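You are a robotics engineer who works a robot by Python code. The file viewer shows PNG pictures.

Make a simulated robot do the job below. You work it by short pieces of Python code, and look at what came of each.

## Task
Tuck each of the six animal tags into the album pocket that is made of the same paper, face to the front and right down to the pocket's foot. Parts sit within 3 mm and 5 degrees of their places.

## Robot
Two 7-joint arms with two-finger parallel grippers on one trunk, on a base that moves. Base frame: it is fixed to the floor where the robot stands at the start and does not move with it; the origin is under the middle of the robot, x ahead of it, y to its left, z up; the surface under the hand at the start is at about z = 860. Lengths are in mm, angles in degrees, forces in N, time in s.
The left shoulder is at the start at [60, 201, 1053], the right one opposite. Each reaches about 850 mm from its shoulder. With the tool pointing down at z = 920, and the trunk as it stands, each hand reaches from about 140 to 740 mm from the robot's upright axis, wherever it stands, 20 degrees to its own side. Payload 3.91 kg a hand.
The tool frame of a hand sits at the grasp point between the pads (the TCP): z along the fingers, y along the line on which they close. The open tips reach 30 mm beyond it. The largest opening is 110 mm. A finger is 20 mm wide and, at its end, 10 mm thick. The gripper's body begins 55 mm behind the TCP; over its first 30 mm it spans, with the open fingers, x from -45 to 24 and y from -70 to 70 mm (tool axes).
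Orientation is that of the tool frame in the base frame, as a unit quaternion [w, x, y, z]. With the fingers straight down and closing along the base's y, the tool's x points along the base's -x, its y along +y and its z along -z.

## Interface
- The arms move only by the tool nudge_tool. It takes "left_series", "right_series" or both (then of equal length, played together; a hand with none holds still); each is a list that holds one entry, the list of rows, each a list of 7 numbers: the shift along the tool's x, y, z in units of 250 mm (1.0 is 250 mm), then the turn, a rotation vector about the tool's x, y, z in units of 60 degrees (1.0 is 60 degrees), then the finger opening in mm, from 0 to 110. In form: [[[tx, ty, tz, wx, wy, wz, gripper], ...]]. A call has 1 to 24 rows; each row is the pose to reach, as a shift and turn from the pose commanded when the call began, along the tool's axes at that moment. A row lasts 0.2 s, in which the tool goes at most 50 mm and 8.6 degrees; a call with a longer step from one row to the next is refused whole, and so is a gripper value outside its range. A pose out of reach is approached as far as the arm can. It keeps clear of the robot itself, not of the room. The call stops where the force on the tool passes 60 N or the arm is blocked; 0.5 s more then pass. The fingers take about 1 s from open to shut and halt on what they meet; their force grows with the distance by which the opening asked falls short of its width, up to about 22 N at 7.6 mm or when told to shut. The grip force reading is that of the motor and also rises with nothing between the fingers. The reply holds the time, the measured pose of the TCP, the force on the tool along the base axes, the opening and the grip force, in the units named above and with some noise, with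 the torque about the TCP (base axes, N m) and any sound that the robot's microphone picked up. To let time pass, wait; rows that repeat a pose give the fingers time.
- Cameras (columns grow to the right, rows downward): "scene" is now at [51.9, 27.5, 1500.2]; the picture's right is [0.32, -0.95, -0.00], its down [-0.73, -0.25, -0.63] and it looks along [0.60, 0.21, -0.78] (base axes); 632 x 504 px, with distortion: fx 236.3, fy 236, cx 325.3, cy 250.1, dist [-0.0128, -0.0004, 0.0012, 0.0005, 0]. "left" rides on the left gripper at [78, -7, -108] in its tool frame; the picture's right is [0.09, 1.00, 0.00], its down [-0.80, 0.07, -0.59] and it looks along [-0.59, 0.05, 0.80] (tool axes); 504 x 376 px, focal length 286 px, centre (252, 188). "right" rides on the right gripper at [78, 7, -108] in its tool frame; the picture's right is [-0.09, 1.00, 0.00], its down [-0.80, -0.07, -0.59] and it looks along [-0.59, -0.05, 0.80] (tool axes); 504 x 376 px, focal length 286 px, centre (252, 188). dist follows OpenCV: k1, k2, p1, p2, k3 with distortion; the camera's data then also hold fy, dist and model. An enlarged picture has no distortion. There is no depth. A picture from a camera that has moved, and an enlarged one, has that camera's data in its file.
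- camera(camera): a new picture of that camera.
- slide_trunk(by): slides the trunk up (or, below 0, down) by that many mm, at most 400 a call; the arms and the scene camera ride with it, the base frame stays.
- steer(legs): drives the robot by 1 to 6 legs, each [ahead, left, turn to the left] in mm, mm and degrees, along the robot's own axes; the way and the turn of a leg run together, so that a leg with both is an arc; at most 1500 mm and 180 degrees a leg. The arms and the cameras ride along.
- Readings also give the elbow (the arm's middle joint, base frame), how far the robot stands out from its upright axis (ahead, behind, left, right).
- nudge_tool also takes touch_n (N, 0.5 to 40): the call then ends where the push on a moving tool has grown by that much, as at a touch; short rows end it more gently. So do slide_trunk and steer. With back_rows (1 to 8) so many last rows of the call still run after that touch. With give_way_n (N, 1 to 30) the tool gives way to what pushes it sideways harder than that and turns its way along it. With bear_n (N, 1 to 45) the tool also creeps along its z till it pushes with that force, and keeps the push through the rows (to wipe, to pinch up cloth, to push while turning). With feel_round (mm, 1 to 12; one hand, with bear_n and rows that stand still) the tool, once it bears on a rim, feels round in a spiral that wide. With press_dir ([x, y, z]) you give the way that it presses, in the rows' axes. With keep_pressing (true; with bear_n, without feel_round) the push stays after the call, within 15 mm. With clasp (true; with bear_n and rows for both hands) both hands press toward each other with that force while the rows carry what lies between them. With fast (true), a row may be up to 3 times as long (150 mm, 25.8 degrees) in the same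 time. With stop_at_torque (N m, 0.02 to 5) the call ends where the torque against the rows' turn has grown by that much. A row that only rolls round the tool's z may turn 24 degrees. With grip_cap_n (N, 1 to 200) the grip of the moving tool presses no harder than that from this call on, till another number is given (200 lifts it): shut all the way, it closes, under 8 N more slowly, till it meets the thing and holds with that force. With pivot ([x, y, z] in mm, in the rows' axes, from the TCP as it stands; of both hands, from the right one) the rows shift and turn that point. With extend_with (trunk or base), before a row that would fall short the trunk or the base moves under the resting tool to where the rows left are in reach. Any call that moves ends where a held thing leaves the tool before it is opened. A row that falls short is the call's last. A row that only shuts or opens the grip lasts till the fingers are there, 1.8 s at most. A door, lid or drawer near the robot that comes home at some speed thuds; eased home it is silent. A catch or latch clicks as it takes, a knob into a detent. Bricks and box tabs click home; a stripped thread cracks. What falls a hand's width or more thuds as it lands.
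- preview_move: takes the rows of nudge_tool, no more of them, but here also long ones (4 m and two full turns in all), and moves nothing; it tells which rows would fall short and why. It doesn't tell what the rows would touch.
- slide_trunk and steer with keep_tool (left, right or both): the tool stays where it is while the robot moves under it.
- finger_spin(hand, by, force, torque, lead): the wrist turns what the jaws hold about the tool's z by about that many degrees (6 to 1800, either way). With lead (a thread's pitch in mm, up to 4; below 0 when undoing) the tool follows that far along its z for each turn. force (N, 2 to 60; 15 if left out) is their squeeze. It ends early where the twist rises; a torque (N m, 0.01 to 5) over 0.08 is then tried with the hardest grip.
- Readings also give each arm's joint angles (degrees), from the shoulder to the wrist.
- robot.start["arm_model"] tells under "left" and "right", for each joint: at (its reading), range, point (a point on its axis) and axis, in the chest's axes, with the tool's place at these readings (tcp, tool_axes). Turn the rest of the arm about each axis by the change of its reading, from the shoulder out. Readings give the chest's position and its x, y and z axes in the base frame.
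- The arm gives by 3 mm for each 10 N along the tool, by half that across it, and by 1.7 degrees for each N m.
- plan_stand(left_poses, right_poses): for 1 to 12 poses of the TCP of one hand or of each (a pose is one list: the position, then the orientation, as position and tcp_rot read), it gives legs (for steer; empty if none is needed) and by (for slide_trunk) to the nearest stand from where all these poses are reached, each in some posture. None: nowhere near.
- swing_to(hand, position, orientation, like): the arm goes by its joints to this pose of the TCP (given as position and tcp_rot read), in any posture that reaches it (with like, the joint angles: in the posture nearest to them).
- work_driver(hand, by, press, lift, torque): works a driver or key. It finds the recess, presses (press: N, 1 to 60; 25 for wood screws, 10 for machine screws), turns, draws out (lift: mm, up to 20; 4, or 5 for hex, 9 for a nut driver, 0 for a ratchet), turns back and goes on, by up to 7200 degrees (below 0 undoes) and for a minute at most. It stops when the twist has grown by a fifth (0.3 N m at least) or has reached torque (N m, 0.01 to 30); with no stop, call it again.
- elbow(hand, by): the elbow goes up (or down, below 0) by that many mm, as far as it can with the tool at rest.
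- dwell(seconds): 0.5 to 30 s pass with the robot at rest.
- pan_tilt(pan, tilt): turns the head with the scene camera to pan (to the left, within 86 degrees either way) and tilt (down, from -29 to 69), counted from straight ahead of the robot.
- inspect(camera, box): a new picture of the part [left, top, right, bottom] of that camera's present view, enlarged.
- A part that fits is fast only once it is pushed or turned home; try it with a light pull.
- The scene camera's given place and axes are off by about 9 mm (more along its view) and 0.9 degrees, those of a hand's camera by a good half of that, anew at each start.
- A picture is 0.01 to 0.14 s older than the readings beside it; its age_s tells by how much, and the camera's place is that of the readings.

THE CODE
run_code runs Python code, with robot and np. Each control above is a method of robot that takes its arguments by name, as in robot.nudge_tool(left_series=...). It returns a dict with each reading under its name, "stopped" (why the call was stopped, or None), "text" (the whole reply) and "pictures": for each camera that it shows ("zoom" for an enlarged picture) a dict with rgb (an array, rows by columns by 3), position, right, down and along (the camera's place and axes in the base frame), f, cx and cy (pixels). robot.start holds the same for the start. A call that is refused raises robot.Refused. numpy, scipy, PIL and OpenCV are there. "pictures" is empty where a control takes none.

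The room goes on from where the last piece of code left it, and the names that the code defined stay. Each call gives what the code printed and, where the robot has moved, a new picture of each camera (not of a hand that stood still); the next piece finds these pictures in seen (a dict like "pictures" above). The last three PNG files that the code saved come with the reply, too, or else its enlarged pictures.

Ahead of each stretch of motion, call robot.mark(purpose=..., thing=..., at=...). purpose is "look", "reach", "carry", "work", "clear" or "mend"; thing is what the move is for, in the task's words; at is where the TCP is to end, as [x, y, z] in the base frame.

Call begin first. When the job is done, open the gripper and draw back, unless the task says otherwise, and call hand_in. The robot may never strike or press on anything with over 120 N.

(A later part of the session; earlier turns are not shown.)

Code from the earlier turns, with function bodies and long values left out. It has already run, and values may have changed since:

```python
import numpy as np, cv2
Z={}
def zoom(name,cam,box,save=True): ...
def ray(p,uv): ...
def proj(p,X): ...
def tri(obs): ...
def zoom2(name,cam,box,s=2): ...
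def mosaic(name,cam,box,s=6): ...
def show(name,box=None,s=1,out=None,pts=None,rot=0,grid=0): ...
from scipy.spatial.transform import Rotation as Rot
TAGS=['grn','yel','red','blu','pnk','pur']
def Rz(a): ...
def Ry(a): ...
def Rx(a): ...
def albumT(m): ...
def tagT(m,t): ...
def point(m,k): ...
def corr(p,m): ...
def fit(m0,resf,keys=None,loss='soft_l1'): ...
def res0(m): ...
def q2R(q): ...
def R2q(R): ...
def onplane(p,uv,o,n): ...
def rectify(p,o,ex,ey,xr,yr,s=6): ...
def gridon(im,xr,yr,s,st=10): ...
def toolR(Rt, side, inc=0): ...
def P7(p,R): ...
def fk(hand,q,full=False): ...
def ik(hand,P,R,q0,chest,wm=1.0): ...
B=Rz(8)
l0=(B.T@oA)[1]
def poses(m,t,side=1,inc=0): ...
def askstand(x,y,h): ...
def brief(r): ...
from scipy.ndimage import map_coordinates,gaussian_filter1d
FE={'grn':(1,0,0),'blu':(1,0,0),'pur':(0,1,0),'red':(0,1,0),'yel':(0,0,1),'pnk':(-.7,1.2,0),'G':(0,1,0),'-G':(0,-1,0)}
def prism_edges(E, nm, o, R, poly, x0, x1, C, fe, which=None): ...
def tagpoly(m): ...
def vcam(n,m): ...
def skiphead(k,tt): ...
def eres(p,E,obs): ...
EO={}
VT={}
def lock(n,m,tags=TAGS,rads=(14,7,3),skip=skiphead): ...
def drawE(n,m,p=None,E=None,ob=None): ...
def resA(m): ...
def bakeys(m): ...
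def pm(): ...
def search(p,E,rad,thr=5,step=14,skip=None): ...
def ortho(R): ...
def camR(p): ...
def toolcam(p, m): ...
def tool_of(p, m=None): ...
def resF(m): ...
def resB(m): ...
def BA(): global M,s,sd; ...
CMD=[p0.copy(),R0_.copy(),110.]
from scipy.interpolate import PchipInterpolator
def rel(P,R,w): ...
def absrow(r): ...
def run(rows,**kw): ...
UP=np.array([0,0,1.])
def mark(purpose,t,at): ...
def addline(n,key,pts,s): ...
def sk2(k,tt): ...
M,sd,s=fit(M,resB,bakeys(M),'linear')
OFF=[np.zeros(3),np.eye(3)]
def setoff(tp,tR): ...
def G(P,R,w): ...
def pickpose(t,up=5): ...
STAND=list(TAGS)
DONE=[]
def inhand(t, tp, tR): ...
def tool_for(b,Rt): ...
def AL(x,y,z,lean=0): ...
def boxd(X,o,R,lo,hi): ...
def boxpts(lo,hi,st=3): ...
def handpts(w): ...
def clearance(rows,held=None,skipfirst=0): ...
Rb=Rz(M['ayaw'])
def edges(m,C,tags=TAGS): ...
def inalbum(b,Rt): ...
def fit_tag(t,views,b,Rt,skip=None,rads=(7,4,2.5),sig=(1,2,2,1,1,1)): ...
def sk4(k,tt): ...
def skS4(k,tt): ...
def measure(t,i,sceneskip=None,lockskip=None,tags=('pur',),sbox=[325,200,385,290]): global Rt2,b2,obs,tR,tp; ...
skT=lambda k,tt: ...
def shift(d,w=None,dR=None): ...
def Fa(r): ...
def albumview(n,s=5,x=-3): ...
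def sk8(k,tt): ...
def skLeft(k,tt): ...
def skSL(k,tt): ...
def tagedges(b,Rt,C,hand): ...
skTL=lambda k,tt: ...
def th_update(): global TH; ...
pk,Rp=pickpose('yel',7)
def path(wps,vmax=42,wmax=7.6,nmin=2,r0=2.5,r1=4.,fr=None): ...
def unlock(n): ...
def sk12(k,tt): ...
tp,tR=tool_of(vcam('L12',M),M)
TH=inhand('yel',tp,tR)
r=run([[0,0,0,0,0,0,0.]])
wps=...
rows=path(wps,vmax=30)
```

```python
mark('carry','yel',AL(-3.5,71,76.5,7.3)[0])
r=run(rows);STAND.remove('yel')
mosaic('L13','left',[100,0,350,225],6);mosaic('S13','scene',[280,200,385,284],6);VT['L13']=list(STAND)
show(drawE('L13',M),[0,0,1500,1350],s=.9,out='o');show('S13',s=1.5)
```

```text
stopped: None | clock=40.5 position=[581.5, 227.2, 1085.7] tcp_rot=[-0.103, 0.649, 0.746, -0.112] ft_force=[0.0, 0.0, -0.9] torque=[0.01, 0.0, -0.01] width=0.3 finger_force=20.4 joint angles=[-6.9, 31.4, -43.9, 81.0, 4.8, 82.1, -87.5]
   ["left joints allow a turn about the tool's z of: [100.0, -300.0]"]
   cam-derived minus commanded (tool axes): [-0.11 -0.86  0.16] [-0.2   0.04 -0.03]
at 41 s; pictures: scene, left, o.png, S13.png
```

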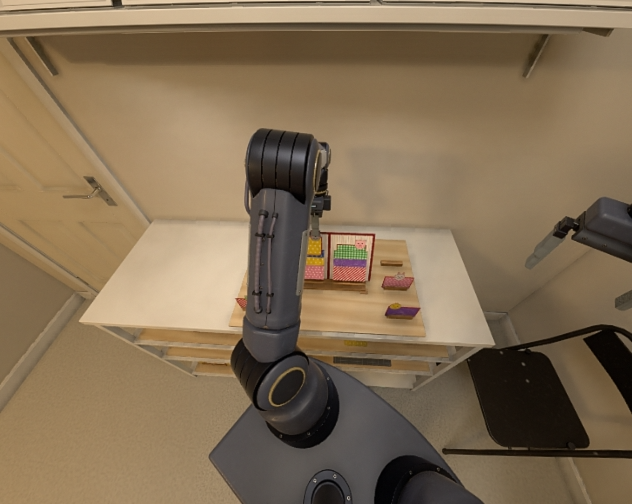

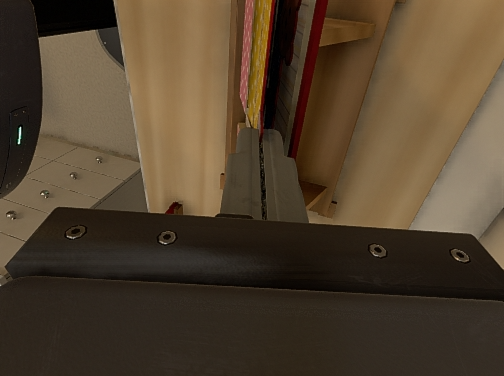

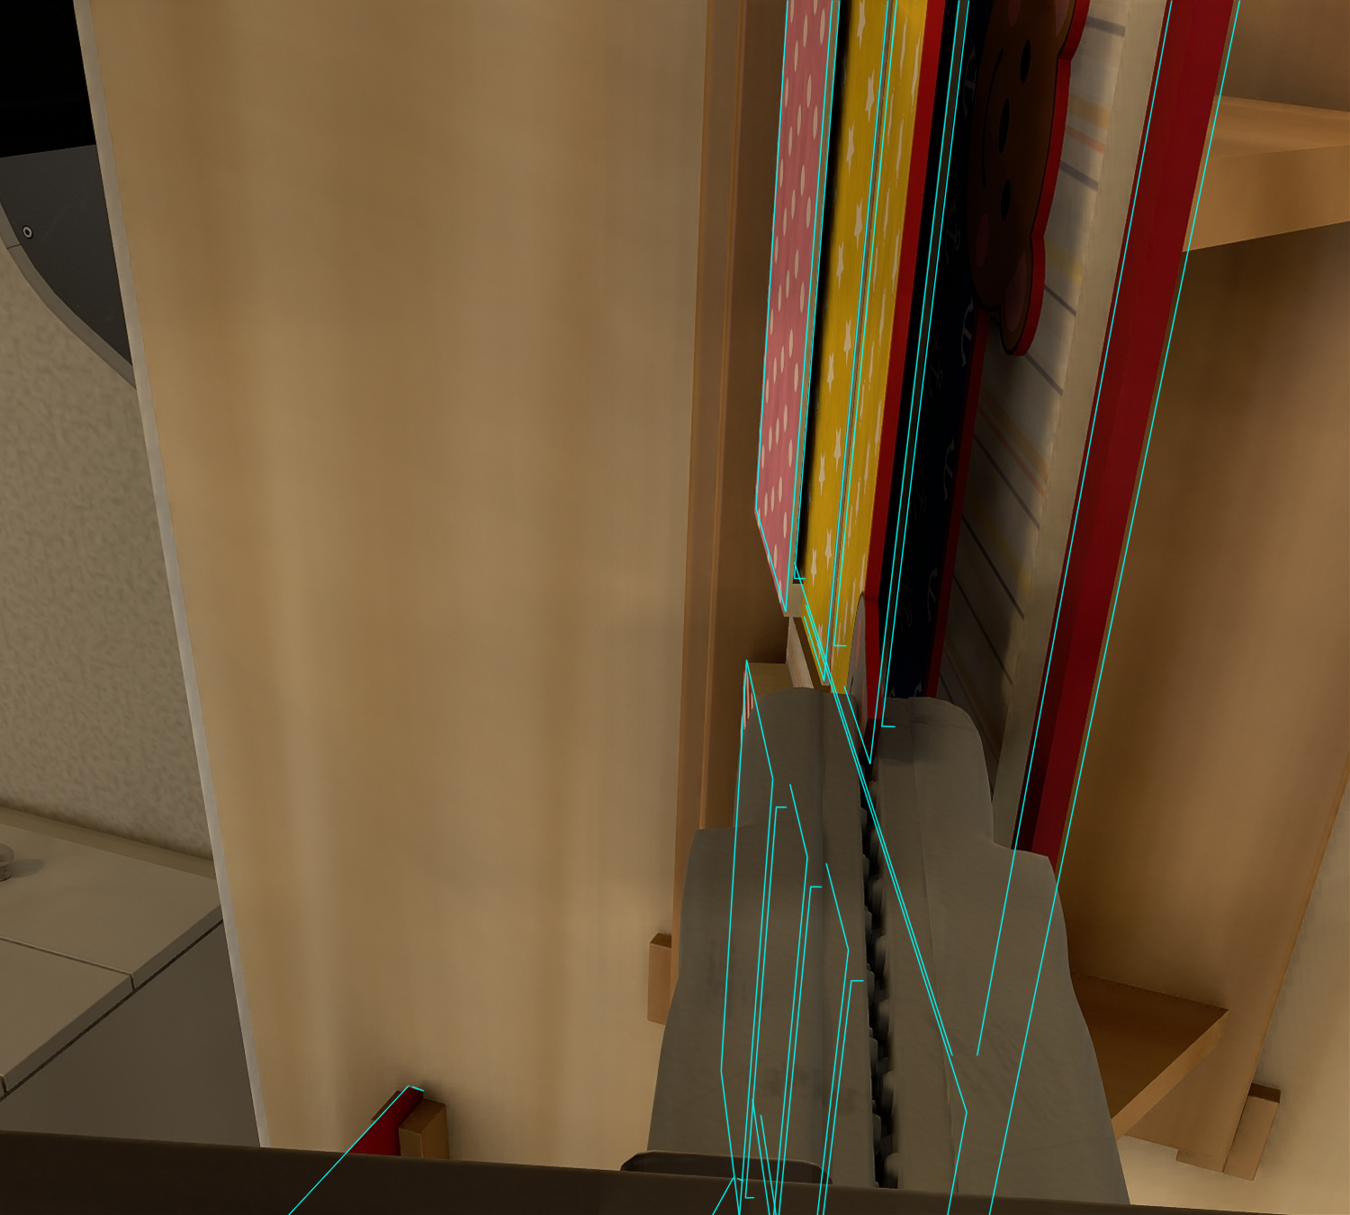

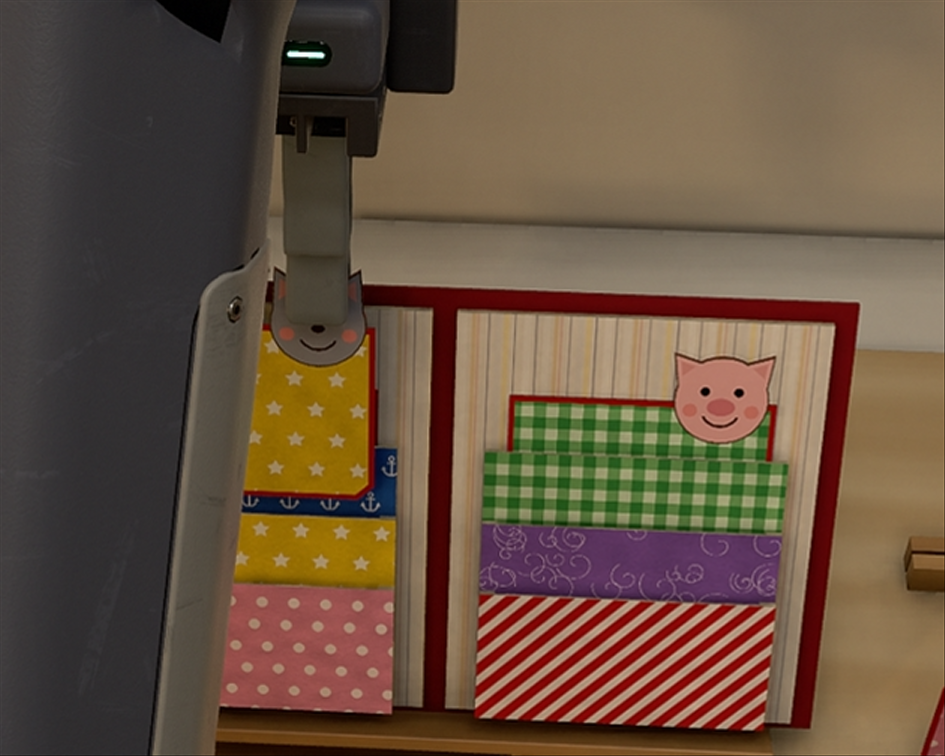

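```python
def lock(n,m,tags=TAGS,rads=(14,7,3),skip=skiphead,sg=(1,.1)):
    ks=[n+'_'+str(i) for i in range(6)];VT[n]=list(tags)
    for k in ks: m.setdefault(k,0.)
    for rad in rads:
        p=vcam(n,m);E=edges(m,p['position'],tags);ob=search(p,E,rad,skip=skip)
        m2,_,s=fit(m,lambda q:np.r_[eres(vcam(n,q),E,ob),[q[k]/sg[i//3] for i,k in enumerate(ks)]],ks,'soft_l1' if rad>4 else 'cauchy');m.update(m2)
    EO[n]=ob;print(n,len(s.fun),'med',np.median(np.abs(s.fun)).round(2),np.array([m[k] for k in ks]))
def sk13(k,tt): return not(k in[('Spnk',0),('Spnk',1),('Ppnk',0),('Ppnk',1),('Ppnk',2)] or (k==('cov',0) and tt<.42) or (k==('pgL',0) and tt<.8) or (k==('pur',5) and tt<.45))
def skSL(k,tt): return not((k[0] in('Pred','Ppur','Pgrn') and k[1]!=0) or k in[('cov',1),('pgR',1),('pgR',3),('pgR',0),('pgL',1),('Pblu',1),('Pyel',1),('Ppnk',1)] or (k==('cov',0) and tt>.5))
lock('L13',M,['pur'],(9,5,3),sk13);lock('S13',M,[],(4,3),skSL)
tp,tR=tool_of(vcam('L13',M),M);b,Rt=tp+tR@TH[0],tR@TH[1];print('predicted',*inalbum(b,Rt))
(b2,Rt2),obs=fit_tag('yel',['L13','S13'],b,Rt,lambda n,k,tt:(n=='S13' and (k[1] not in(1,2,3) or (k[1]==3 and tt>.45))) or k[0] in('Tl','Tsf'))
print('in hand',tR.T@(b2-tp),np.degrees(Rot.from_matrix(TH[1].T@tR.T@Rt2).as_rotvec()))
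p=vcam('L13',M);a=drawE('L13',M,E=tagedges(b2,Rt2,p['position'],True),ob={**obs['L13'],**EO['L13']})
show(np.hstack([a[400:790,830:1030],p['rgb'][400:790,830:1030]]),s=3,out='o')
p=vcam('S13',M);show(drawE('S13',M,E=tagedges(b2,Rt2,p['position'],False)),[120,170,320,380],s=3,out='o2')
```

```text
L13 99 med 0.18 [ 0.62 -0.29 -1.26  0.01 -0.05 -0.12]
S13 143 med 0.11 [ 0.02 -0.13 -0.11 -0.03 -0.   -0.02]
predicted [-5.97 71.2  88.68] [ 0.03 -7.39  0.09]
  L13 {('Tf', 0): (14, -0.0)}
  S13 {('T', 1): (13, 0.2), ('T', 2): (1, 0.2), ('T', 3): (8, -0.0)}
 delta [ 0.01  0.35  0.57 -0.1  -0.08 -0.06] tag in album [-6.03 71.56 89.24] [-0.07 -7.48  0.03]
in hand [ 27.01   0.01 109.54] [-0.1  -0.08 -0.06]
at 41 s; pictures: o.png, o2.png
```

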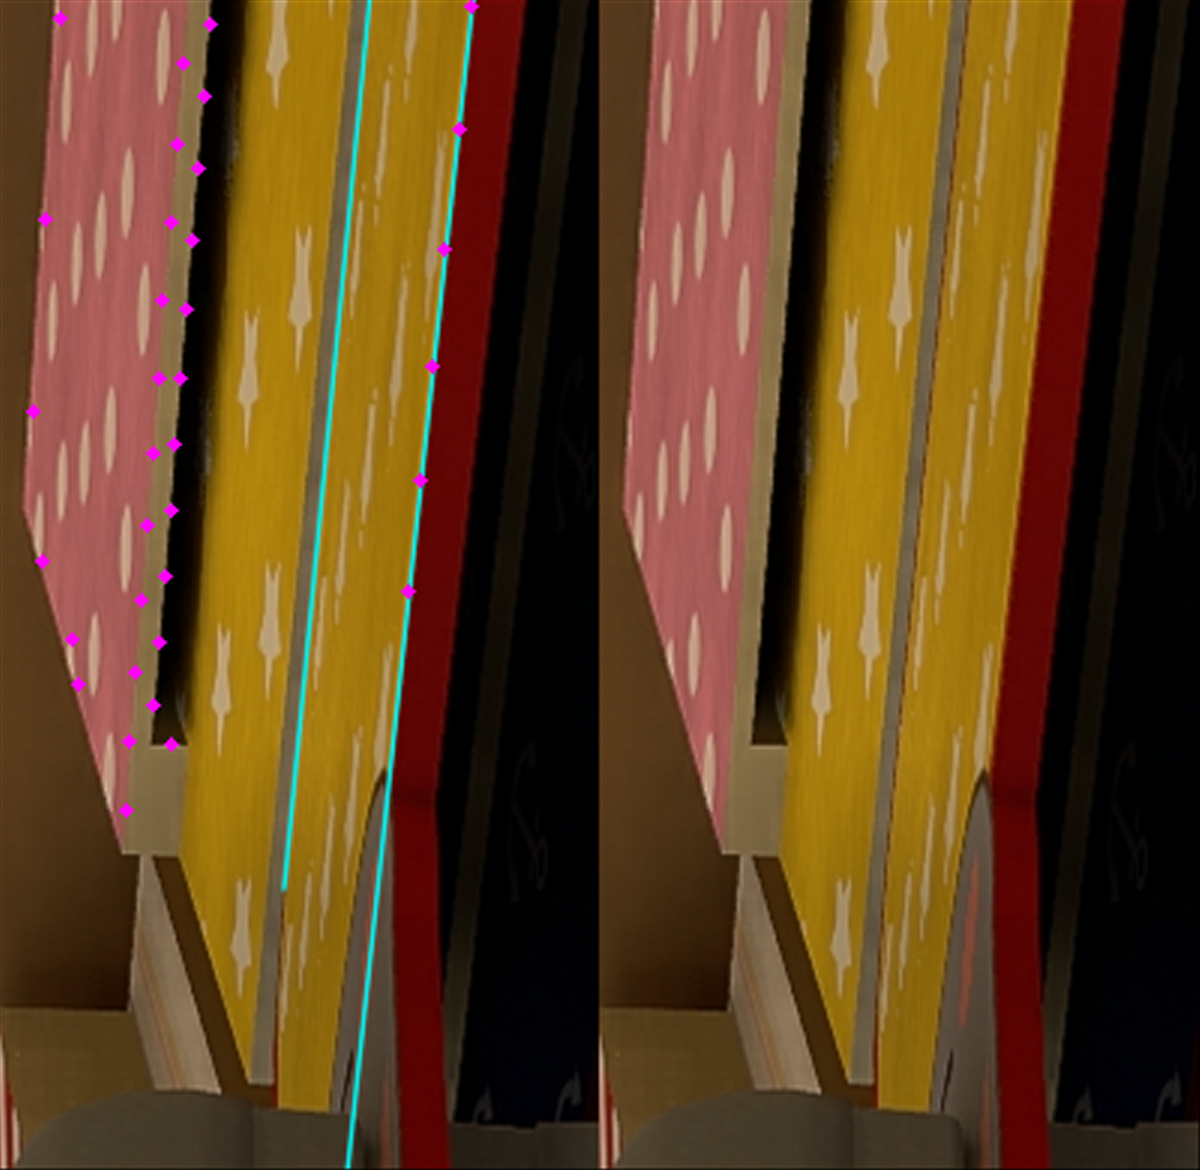

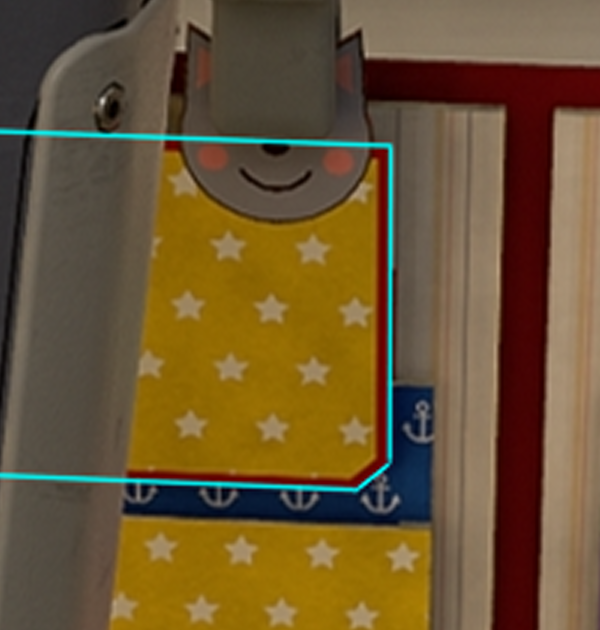

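```python
th_update();unlock('L13');unlock('S13');Ra=albumT(M)[1]
wps=[G(*AL(-3.1,70.9,84.5,7.7),0),G(*AL(-3.1,70.9,80,7.7),0),G(*AL(-3.3,70.9,76.6,7.7),0)]
rows=path(wps,vmax=1.8,r0=1,r1=2,fr=Ra);print(len(rows));mark('carry','yel',wps[-1][0])
r=run(rows,touch_n=3.5);Fa(r)
mosaic('L14','left',[100,0,350,225],6);lock('L14',M,['pur'],(9,5,3),sk13)
tp,tR=tool_of(vcam('L14',M),M);print('tag',*inalbum(tp+tR@TH[0],tR@TH[1]),'finger corner',inalbum(tp+tR@[0,10.6,30],tR)[0]);unlock('L14')
show('L14',[780,300,1280,1000],s=1.5,out='o');albumview('S14',3.5,-5)
```

```text
9
stopped: None | clock=42.6 position=[579.8, 225.9, 1073.8] tcp_rot=[-0.103, 0.65, 0.745, -0.112] ft_force=[-0.3, 0.2, -0.2] torque=[-0.02, 0.07, 0.04] width=0.3 finger_force=20.7 joint angles=[-6.4, 31.9, -43.5, 82.6, 5.1, 80.0, -87.6]
   ["left joints allow a turn about the tool's z of: [100.0, -300.0]"]
   cam-derived minus commanded (tool axes): [ 2.08 -1.43 -0.43] [ 0.16  0.15 -0.12]
   F album [-0.16  0.24 -0.3 ] T [-0.03  0.07  0.03]
L14 35 med 0.41 [-4.11 -0.9  -0.04  0.02  0.57  0.42]
tag [-6.16 72.98 75.62] [ 0.19 -8.15  0.03] finger corner [ -6.78  45.24 155.61]
at 43 s; pictures: scene, left, o.png, alb.png
```

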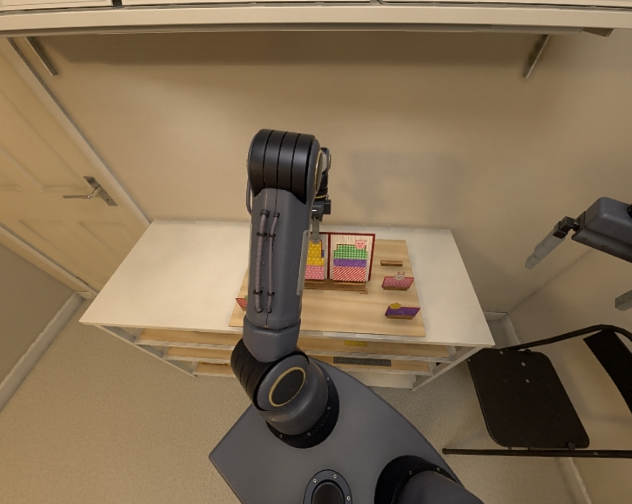

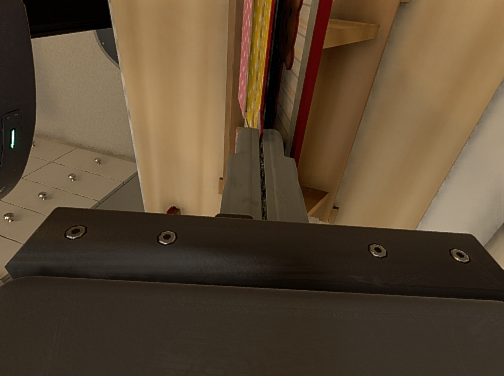

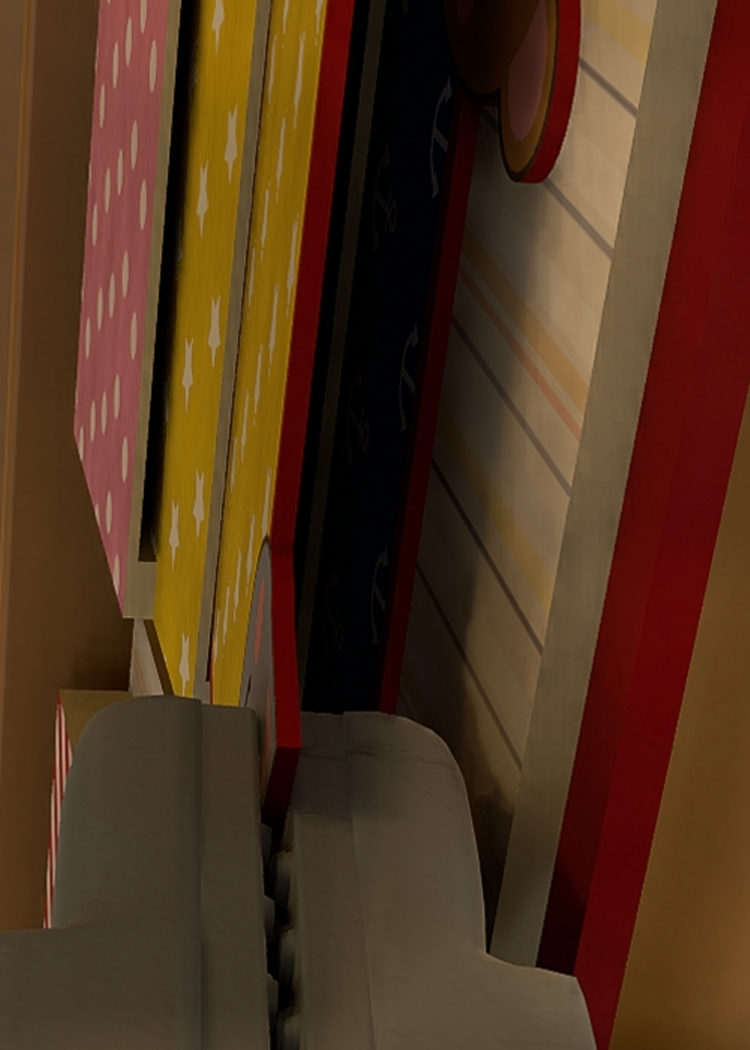

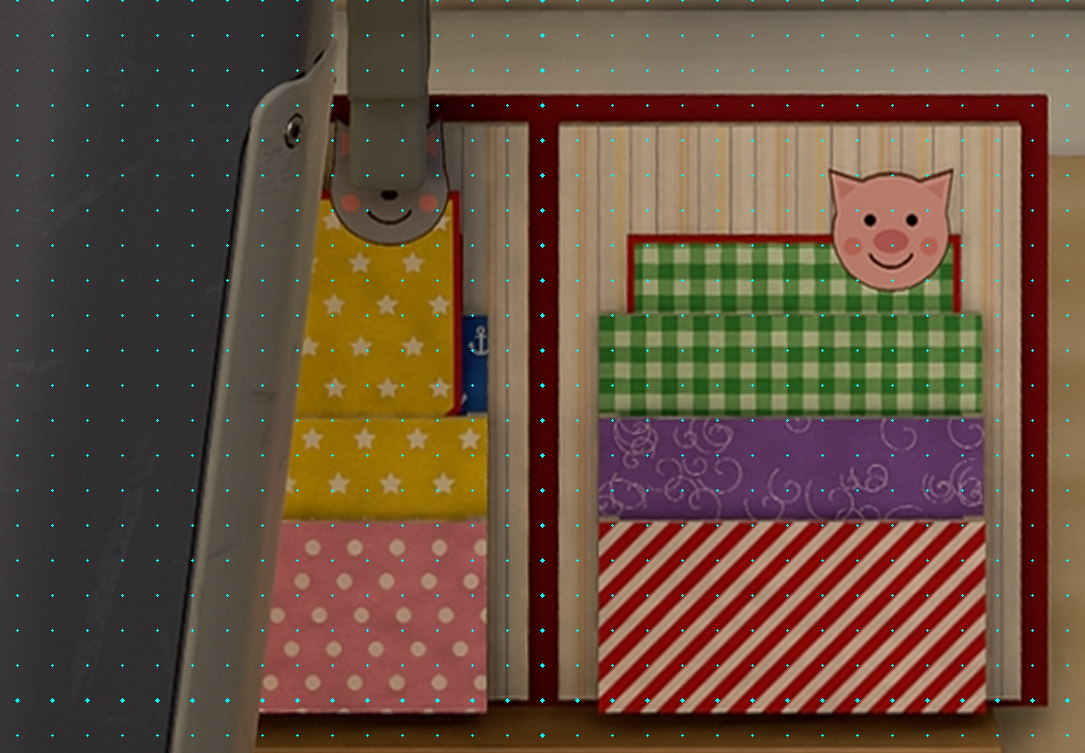

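```python
def coarse(n,m,tags,skip):
    for i in range(6): m[n+'_'+str(i)]=0.
    p=vcam(n,m);E=edges(m,p['position'],tags);im=cv2.GaussianBlur(p['rgb'].astype(np.float32),(0,0),1.2);S=[]
    for k,(a,b,nr,fe) in E.items():
        tt=np.array([t for t in (np.arange(24)+.5)/24 if not skip(k,t)])
        if len(tt)==0: continue
        X=a+tt[:,None]*(b-a);d=proj(p,b)-proj(p,a);nn=np.array([-d[1],d[0]])/np.linalg.norm(d)
        if nn@(proj(p,X[0]+nr*.5)-proj(p,X[0]))<0: nn=-nn
        S.append((X,nn,im@np.array(FE[fe],np.float32),min(1,np.linalg.norm(d)/40)))
    best=(-1e9,)
    for dx in np.arange(-3.5,3.6,.2):
        for dy in np.arange(-3.5,3.6,.25):
            q=dict(p,position=p['position']+dx*p['right']+dy*p['down']);sc=0
            for X,nn,c,w in S:
                u=proj(q,X);f=lambda v:map_coordinates(c,[v[:,1],v[:,0]],order=1,cval=np.nan);sc+=w*np.nansum(np.clip(f(u+2*nn)-f(u-2*nn),-10,25))
            best=max(best,(sc,dx,dy))
    m[n+'_0'],m[n+'_1']=best[1:];print('coarse',np.array(best))
coarse('L14',M,['pur'],sk13);lock('L14',M,['pur'],(4,3),sk13);lock('S14',M,[],(4,3),skSL)
tp,tR=tool_of(vcam('L14',M),M);print('tag',*inalbum(tp+tR@TH[0],tR@TH[1]),'finger corner',inalbum(tp+tR@[0,10.6,30],tR)[0])
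(b2,Rt2),obs=fit_tag('yel',['L14','S14'],tp+tR@TH[0],tR@TH[1],lambda n,k,tt:(n=='S14' and k[1]!=1) or k[0] in('Tl','Tsf'))
unlock('L14');unlock('S14')
```

```text
coarse [1912.12    1.3     1.75]
L14 93 med 0.17 [ 1.37  0.48  0.08 -0.23  0.01  0.01]
S14 142 med 0.11 [ 0.04 -0.23 -0.35 -0.02 -0.   -0.01]
tag [-3.28 71.06 76.82] [-0.12 -7.48  0.02] finger corner [ -2.97  43.76 156.97]
  L14 {('Tf', 0): (14, -0.0)}
  S14 {('T', 1): (12, -0.0)}
 delta [-0.02  0.11 -0.    0.15 -0.01 -0.04] tag in album [-3.3  71.16 76.82] [ 0.03 -7.49 -0.01]
at 43 s; pictures: none, as the robot has not moved
```

```python
g=(CMD[0]-CMD[1][:,2]*24,CMD[1],4.6);mark('clear','yel',g[0])
rows=[[0,0,0,0,0,0,4.6]]+[q[:6]+[4.6] for q in path([g],vmax=5,r0=2,r1=1)]
r=run(rows);Fa(r)
albumview('S15',3.5,-4.2)
```

```text
stopped: None | clock=44.8 position=[586.0, 226.7, 1096.4] tcp_rot=[-0.103, 0.65, 0.745, -0.112] ft_force=[0.4, -0.2, 0.2] torque=[-0.02, 0.04, 0.0] width=4.6 finger_force=0.0 joint angles=[-7.5, 31.6, -45.0, 79.0, 5.4, 84.3, -87.8]
   ["left joints allow a turn about the tool's z of: [90.0, -300.0]"]
   cam-derived minus commanded (tool axes): [ 0.96 -1.8  -0.91] [ 0.18  0.1  -0.13]
   F album [ 0.25 -0.25  0.34] T [-0.01  0.04 -0.01]
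at 45 s; pictures: scene, left, alb.png
```

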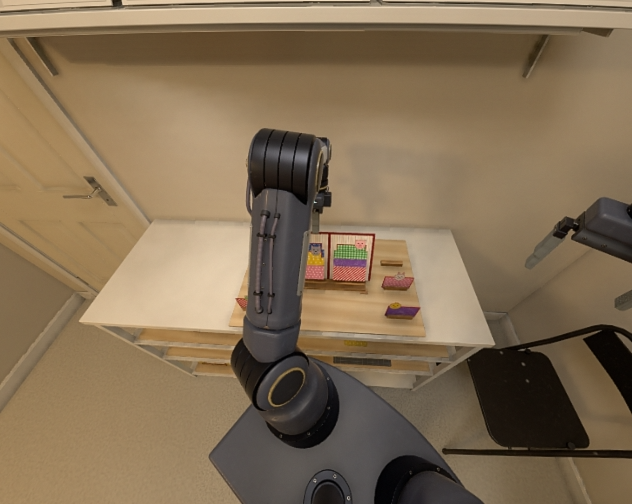

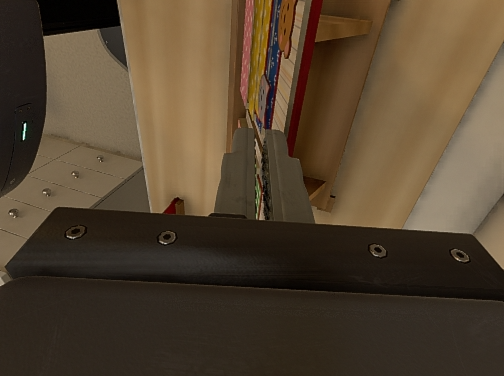

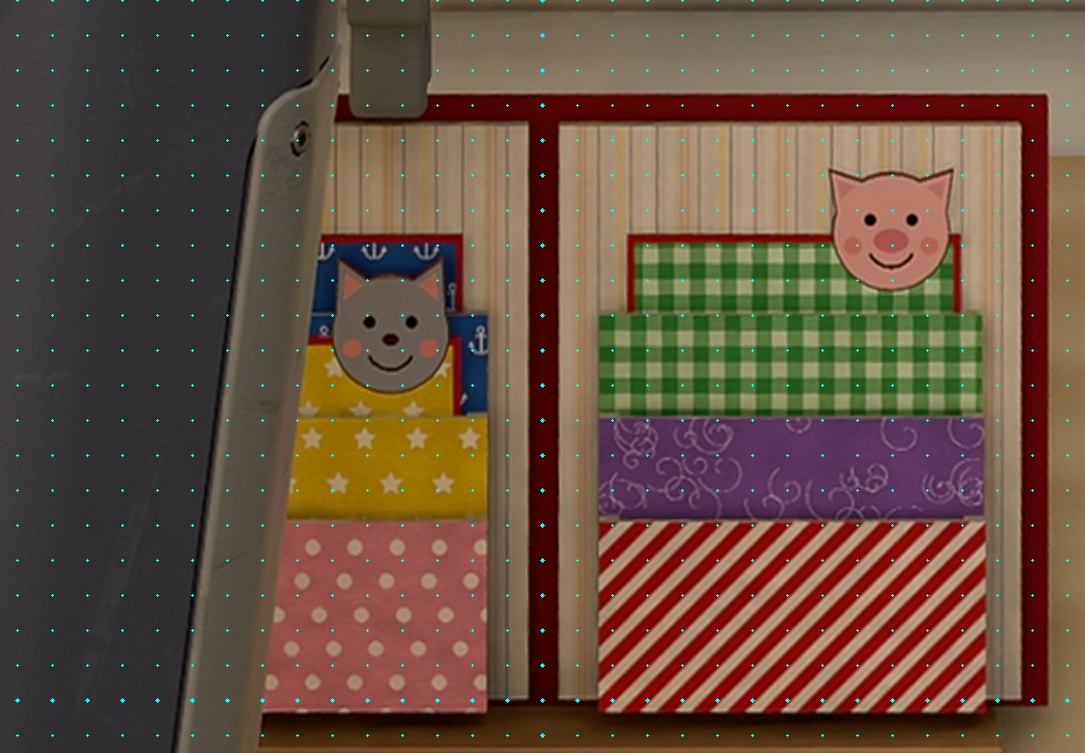

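```python
import io,contextlib,re
def minclear(rows,held=None):
    f=io.StringIO()
    with contextlib.redirect_stdout(f): clearance(rows,held)
    t=f.getvalue();h=[(float(a),b) for a,b in re.findall(r"hand \(([-\d.]+), '(\w+)'\)",t)];g=[(float(a),b) for a,b in re.findall(r"tag \(([-\d.]+), '(\w+)'\)",t)]
    pv=robot.preview_move(left_series=[rows])['text'];print(len(rows),'rows; hand',h,'\n tag',g,'\n',pv)
    return min(h)[0],(min(g)[0] if g else 99),pv.startswith('every row')
DONE.append('yel');OFF[:]=[B@[.4,-.8,-1.2],np.eye(3)]
pk,Rp=pickpose('pur',7)
wps=[G(B@[545,-80+l0,1108],Rb@Ry(9)@Rb.T@Rp,16),G(pk+UP*58,Rp,20),G(pk,Rp,16)]
rows=path(wps,vmax=34);h,g,ok=minclear(rows)
if h>5 and ok:
    mark('reach','pur',pk);r=run(rows)
    mosaic('L16','left',[104,0,504,225],4);VT['L16']=list(STAND)
    tp,tR=tool_of(Z['L16']);print('grip point in tool',tR.T@(pk-tp),np.degrees(Rot.from_matrix(tR.T@Rp).as_rotvec()))
    show(drawE('L16',M),s=.8,out='o')
```

```text
16 rows; hand [(13.6, 'cover'), (16.8, 'cover'), (24.1, 'cover'), (33.9, 'page'), (43.8, 'page'), (54.5, 'inhgrn'), (68.1, 'inhgrn'), (84.9, 'inhgrn'), (89.0, 'purh'), (70.0, 'purh'), (52.9, 'purh'), (35.6, 'purh'), (12.8, 'purh'), (5.8, 'purh'), (5.3, 'purh'), (5.2, 'purh')] 
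 tag [] 
 every row is in reach
stopped: None | clock=49.1 position=[436.9, -47.0, 975.9] tcp_rot=[0.0, 0.657, 0.754, 0.004] ft_force=[-0.6, -0.2, -0.2] torque=[-0.01, 0.0, 0.02] width=16.5 finger_force=0.0 joint angles=[-45.8, 44.0, -35.4, 109.3, 6.7, 39.0, -43.3]
   ["left joints allow a turn about the tool's z of: [180.0, -260.0]"]
   cam-derived minus commanded (tool axes): [ 1.5  -0.56  0.36] [-0.22  0.26  0.03]
grip point in tool [-0.69  0.16 -1.57] [ 0.22 -0.26 -0.03]
at 49 s; pictures: scene, left, o.png
```

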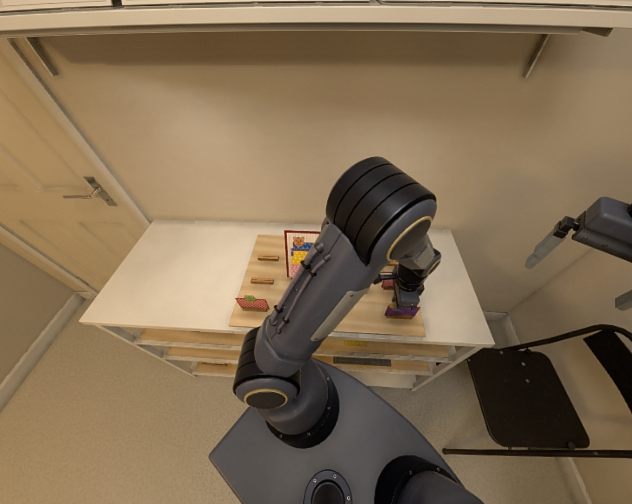

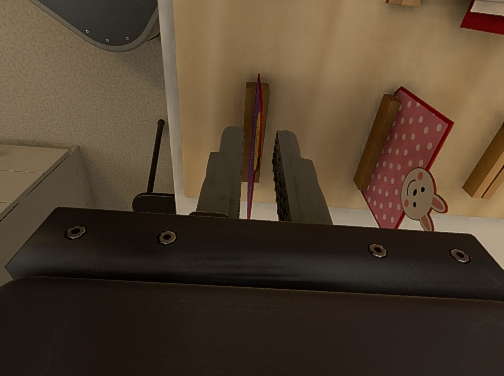

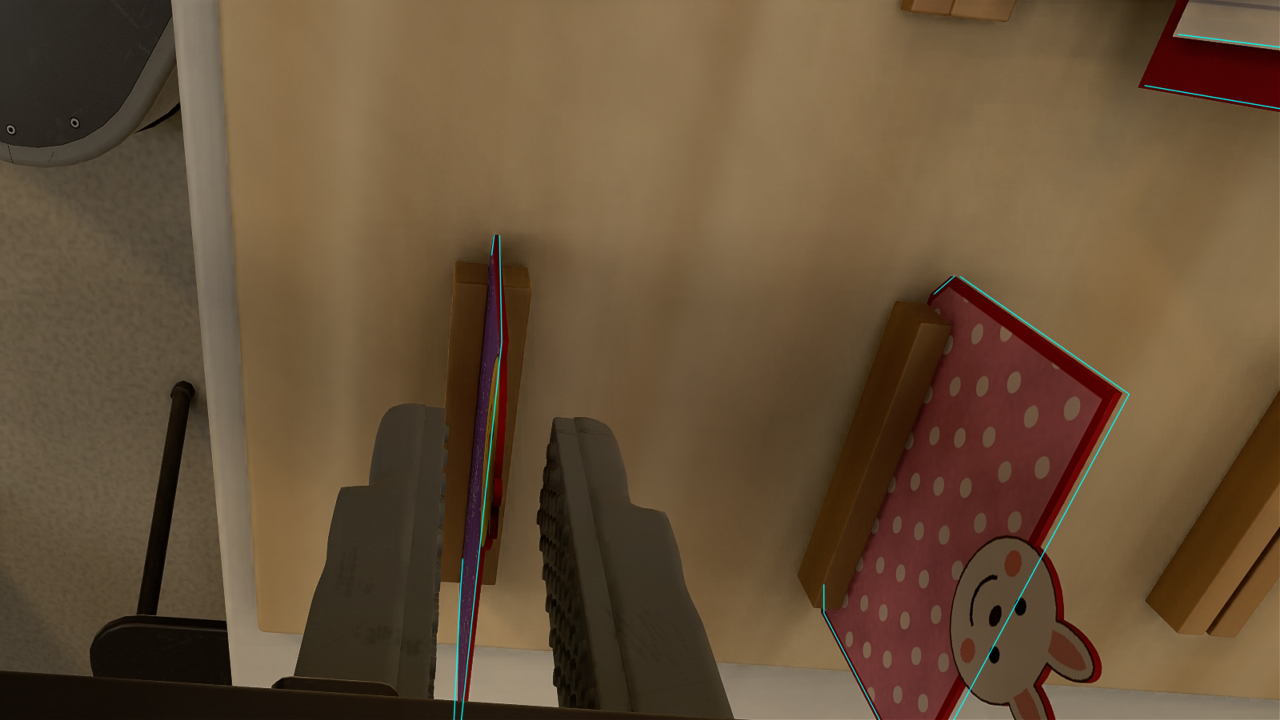

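```python
def sk16(k,tt):
    if k[0]=='pnk': return skiphead(k,tt) or k[1] not in(0,1,4,5) or (k[1]==0 and tt>.8) or (k[1]==1 and tt<.4)
    return not(k in[('cov',1),('pgR',1)])
coarse('L16',M,['pnk'],sk16);lock('L16',M,['pnk'],(6,3),sk16)
tp,tR=tool_of(vcam('L16',M),M);TH=inhand('pur',tp,tR);print(TH[0],tR.T@(pk-tp));unlock('L16')
r=run([[0,0,0,0,0,0,0.]])
OFF[:]=[B@[.4,-.9,-.6],np.eye(3)]
wps=[(CMD[0]+UP*28,CMD[1],0),G(*tool_for(B@[455,-195+l0,965],Rb@Ry(6)),0),G(*AL(-50,-100,92,10),0),G(*AL(-18,-74,92,8),0),G(*AL(-6,-70.9,88,7.5),0)]
rows=path(wps,vmax=30);h,g,ok=minclear(rows,'pur')
if h>4 and g>1.5 and ok:
    mark('carry','pur',AL(-3.5,-71,76.5,7.7)[0]);r=run(rows);STAND.remove('pur')
    mosaic('L17','left',[100,0,350,225],6);mosaic('S17','scene',[280,200,385,284],6);VT['L17']=list(STAND)
    show(drawE('L17',M),[0,0,1500,1350],s=.8,out='o');show('S17',s=1.5)
```

```text
coarse [1844.56    1.1    -0.25]
L16 52 med 0.11 [-0.01  0.65 -1.01  0.02  0.11 -0.09]
[-28.86   0.   108.39] [-0.83 -0.05 -0.39]
stopped: None | clock=49.9 position=[436.6, -47.5, 976.2] tcp_rot=[0.003, 0.657, 0.754, 0.0] ft_force=[-0.9, -0.4, -0.9] torque=[0.02, 0.03, 0.02] width=0.4 finger_force=20.6 joint angles=[-45.7, 43.7, -35.2, 109.5, 6.9, 38.7, -43.5]
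   ['left_mean force: [-0.05, 0.12, -0.05]', 'right_mean force: [-0.14, 0.05, -0.1]', "left joints allow a turn about the tool's z of: [180.0, -260.0]"]
   cam-derived minus commanded (tool axes): [ 2.23 -0.87 -1.49] [-0.26 -0.15 -0.05]
14 rows; hand [(73.6, 'pnkh'), (83.6, 'pnkh'), (92.5, 'pnkh'), (92.6, 'pnkh'), (95.6, 'pnkh'), (96.1, 'cover'), (91.5, 'cover'), (83.7, 'inhgrn'), (66.8, 'inhgrn'), (50.6, 'inhgrn'), (31.6, 'page'), (17.6, 'page'), (9.2, 'page'), (6.7, 'page')] 
 tag [(98.9, 'ledge'), (99.0, 'ledge'), (98.7, 'pnkh'), (87.7, 'pnkh'), (75.6, 'pnkh'), (63.4, 'pnkh'), (51.0, 'pnkh'), (48.1, 'pnkh'), (51.8, 'pnkh'), (42.5, 'Ppur'), (25.2, 'Pgrn'), (11.8, 'Pgrn'), (4.1, 'Pgrn'), (1.8, 'Pgrn')] 
 every row is in reach
stopped: None | clock=53.7 position=[591.8, 140.9, 1083.8] tcp_rot=[-0.1, 0.65, 0.745, -0.113] ft_force=[0.3, 0.1, 0.2] torque=[-0.02, 0.01, -0.01] width=0.3 finger_force=20.6 joint angles=[-12.8, 36.5, -40.7, 77.5, 8.1, 82.8, -78.4]
   ["left joints allow a turn about the tool's z of: [110.0, -290.0]"]
   cam-derived minus commanded (tool axes): [ 1.03 -2.32  0.75] [-0.08 -0.01  0.15]
at 54 s; pictures: scene, left, o.png, S17.png
```

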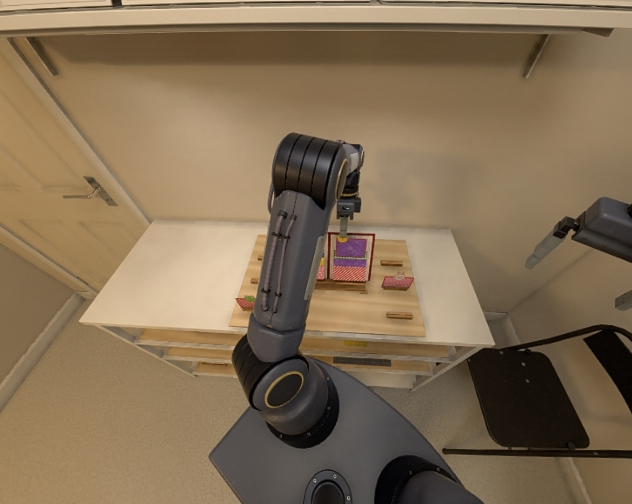

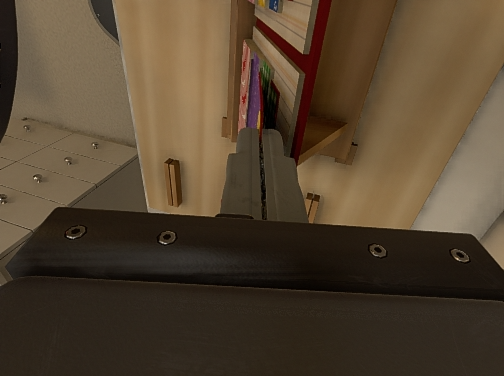

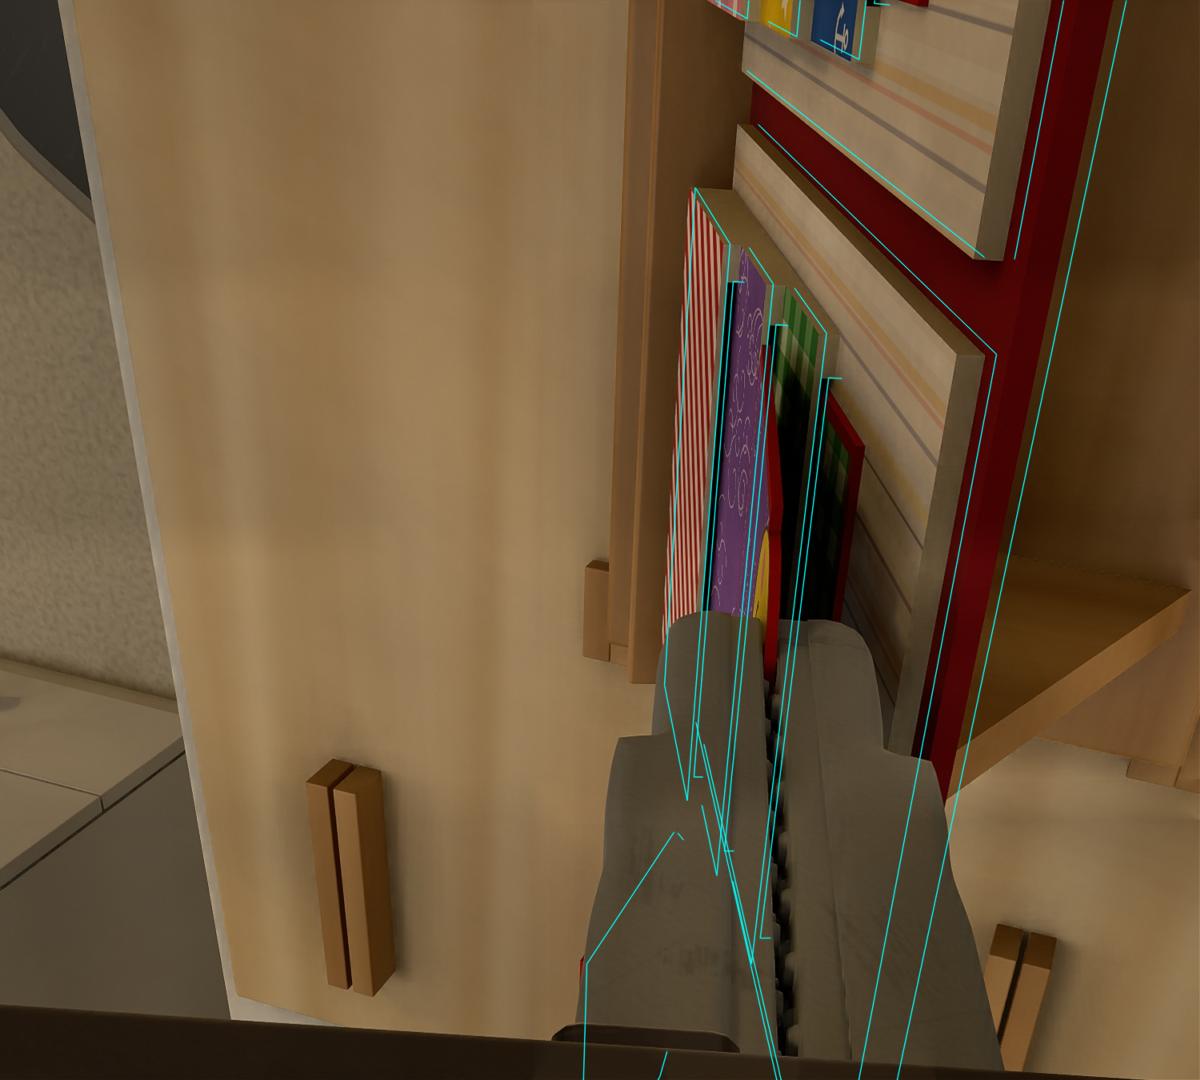

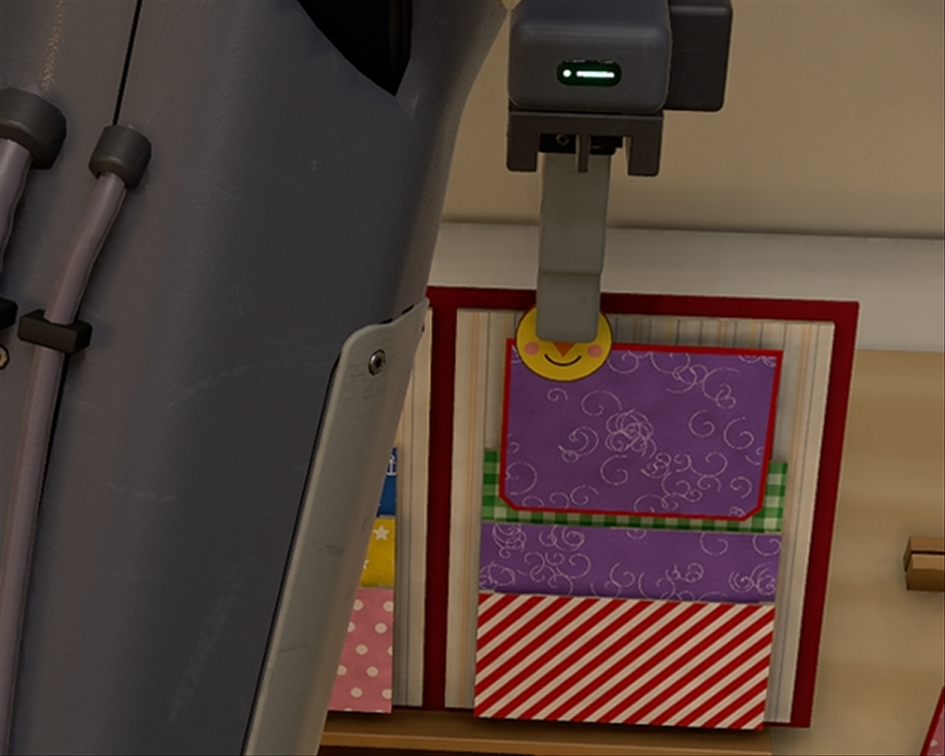

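```python
def sk17(k,tt): return not(k in[('Sred',0),('Sred',3),('Spur',3),('Sgrn',3),('cov',0),('pgL',0),('pgL',1),('pgR',0),('pgR',3),('Pblu',1),('Pyel',1)])
def skSR(k,tt): return not((k[0] in('Pred','Ppur','Pgrn') and k[1]!=0) or k in[('cov',1),('pgR',1),('pgR',3)] or (k==('cov',0) and tt>.75) or (k==('pgR',0) and tt>.7))
Z['L17']['rgb']=Z['L17']['rgb'][:755]
coarse('L17',M,[],sk17);lock('L17',M,[],(7,4,3),sk17);lock('S17',M,[],(4,3),skSR)
tp,tR=tool_of(vcam('L17',M),M);b,Rt=tp+tR@TH[0],tR@TH[1];print('predicted',*inalbum(b,Rt))
(b2,Rt2),obs=fit_tag('pur',['L17','S17'],b,Rt,lambda n,k,tt:k[0]=='Tl' or (n=='S17' and k[1]==1 and tt>.4))
print('in hand',tR.T@(b2-tp),np.degrees(Rot.from_matrix(TH[1].T@tR.T@Rt2).as_rotvec()))
p=vcam('L17',M);a=drawE('L17',M,E=tagedges(b2,Rt2,p['position'],True),ob={**obs['L17'],**EO['L17']})
show(np.hstack([a[330:755,860:1100],p['rgb'][330:755,860:1100]]),s=2.5,out='o')
p=vcam('S17',M);show(drawE('S17',M,E=tagedges(b2,Rt2,p['position'],False)),[300,190,560,400],s=3,out='o2')
```

```text
coarse [3729.19    1.1    -0.25]
L17 104 med 0.08 [ 0.99  0.08 -0.6  -0.02  0.03 -0.06]
S17 98 med 0.11 [ 0.08  0.   -0.05 -0.06 -0.01 -0.05]
predicted [ -6.54 -70.48  87.3 ] [-0.02 -7.57 -0.09]
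  L17 {('Tsf', 5): (23, 0.0)}
  S17 {('T', 0): (13, 0.2), ('T', 1): (5, 0.3), ('T', 2): (1, 0.2), ('T', 3): (19, 0.1), ('T', 4): (1, 0.2), ('T', 5): (13, 0.1)}
 delta [-0.07  0.72 -0.31  0.4  -0.08  0.24] tag in album [ -6.57 -69.75  86.98] [ 0.36 -7.65  0.18]
in hand [-28.14  -0.07 108.71] [ 0.4  -0.08  0.24]
at 54 s; pictures: o.png, o2.png
```

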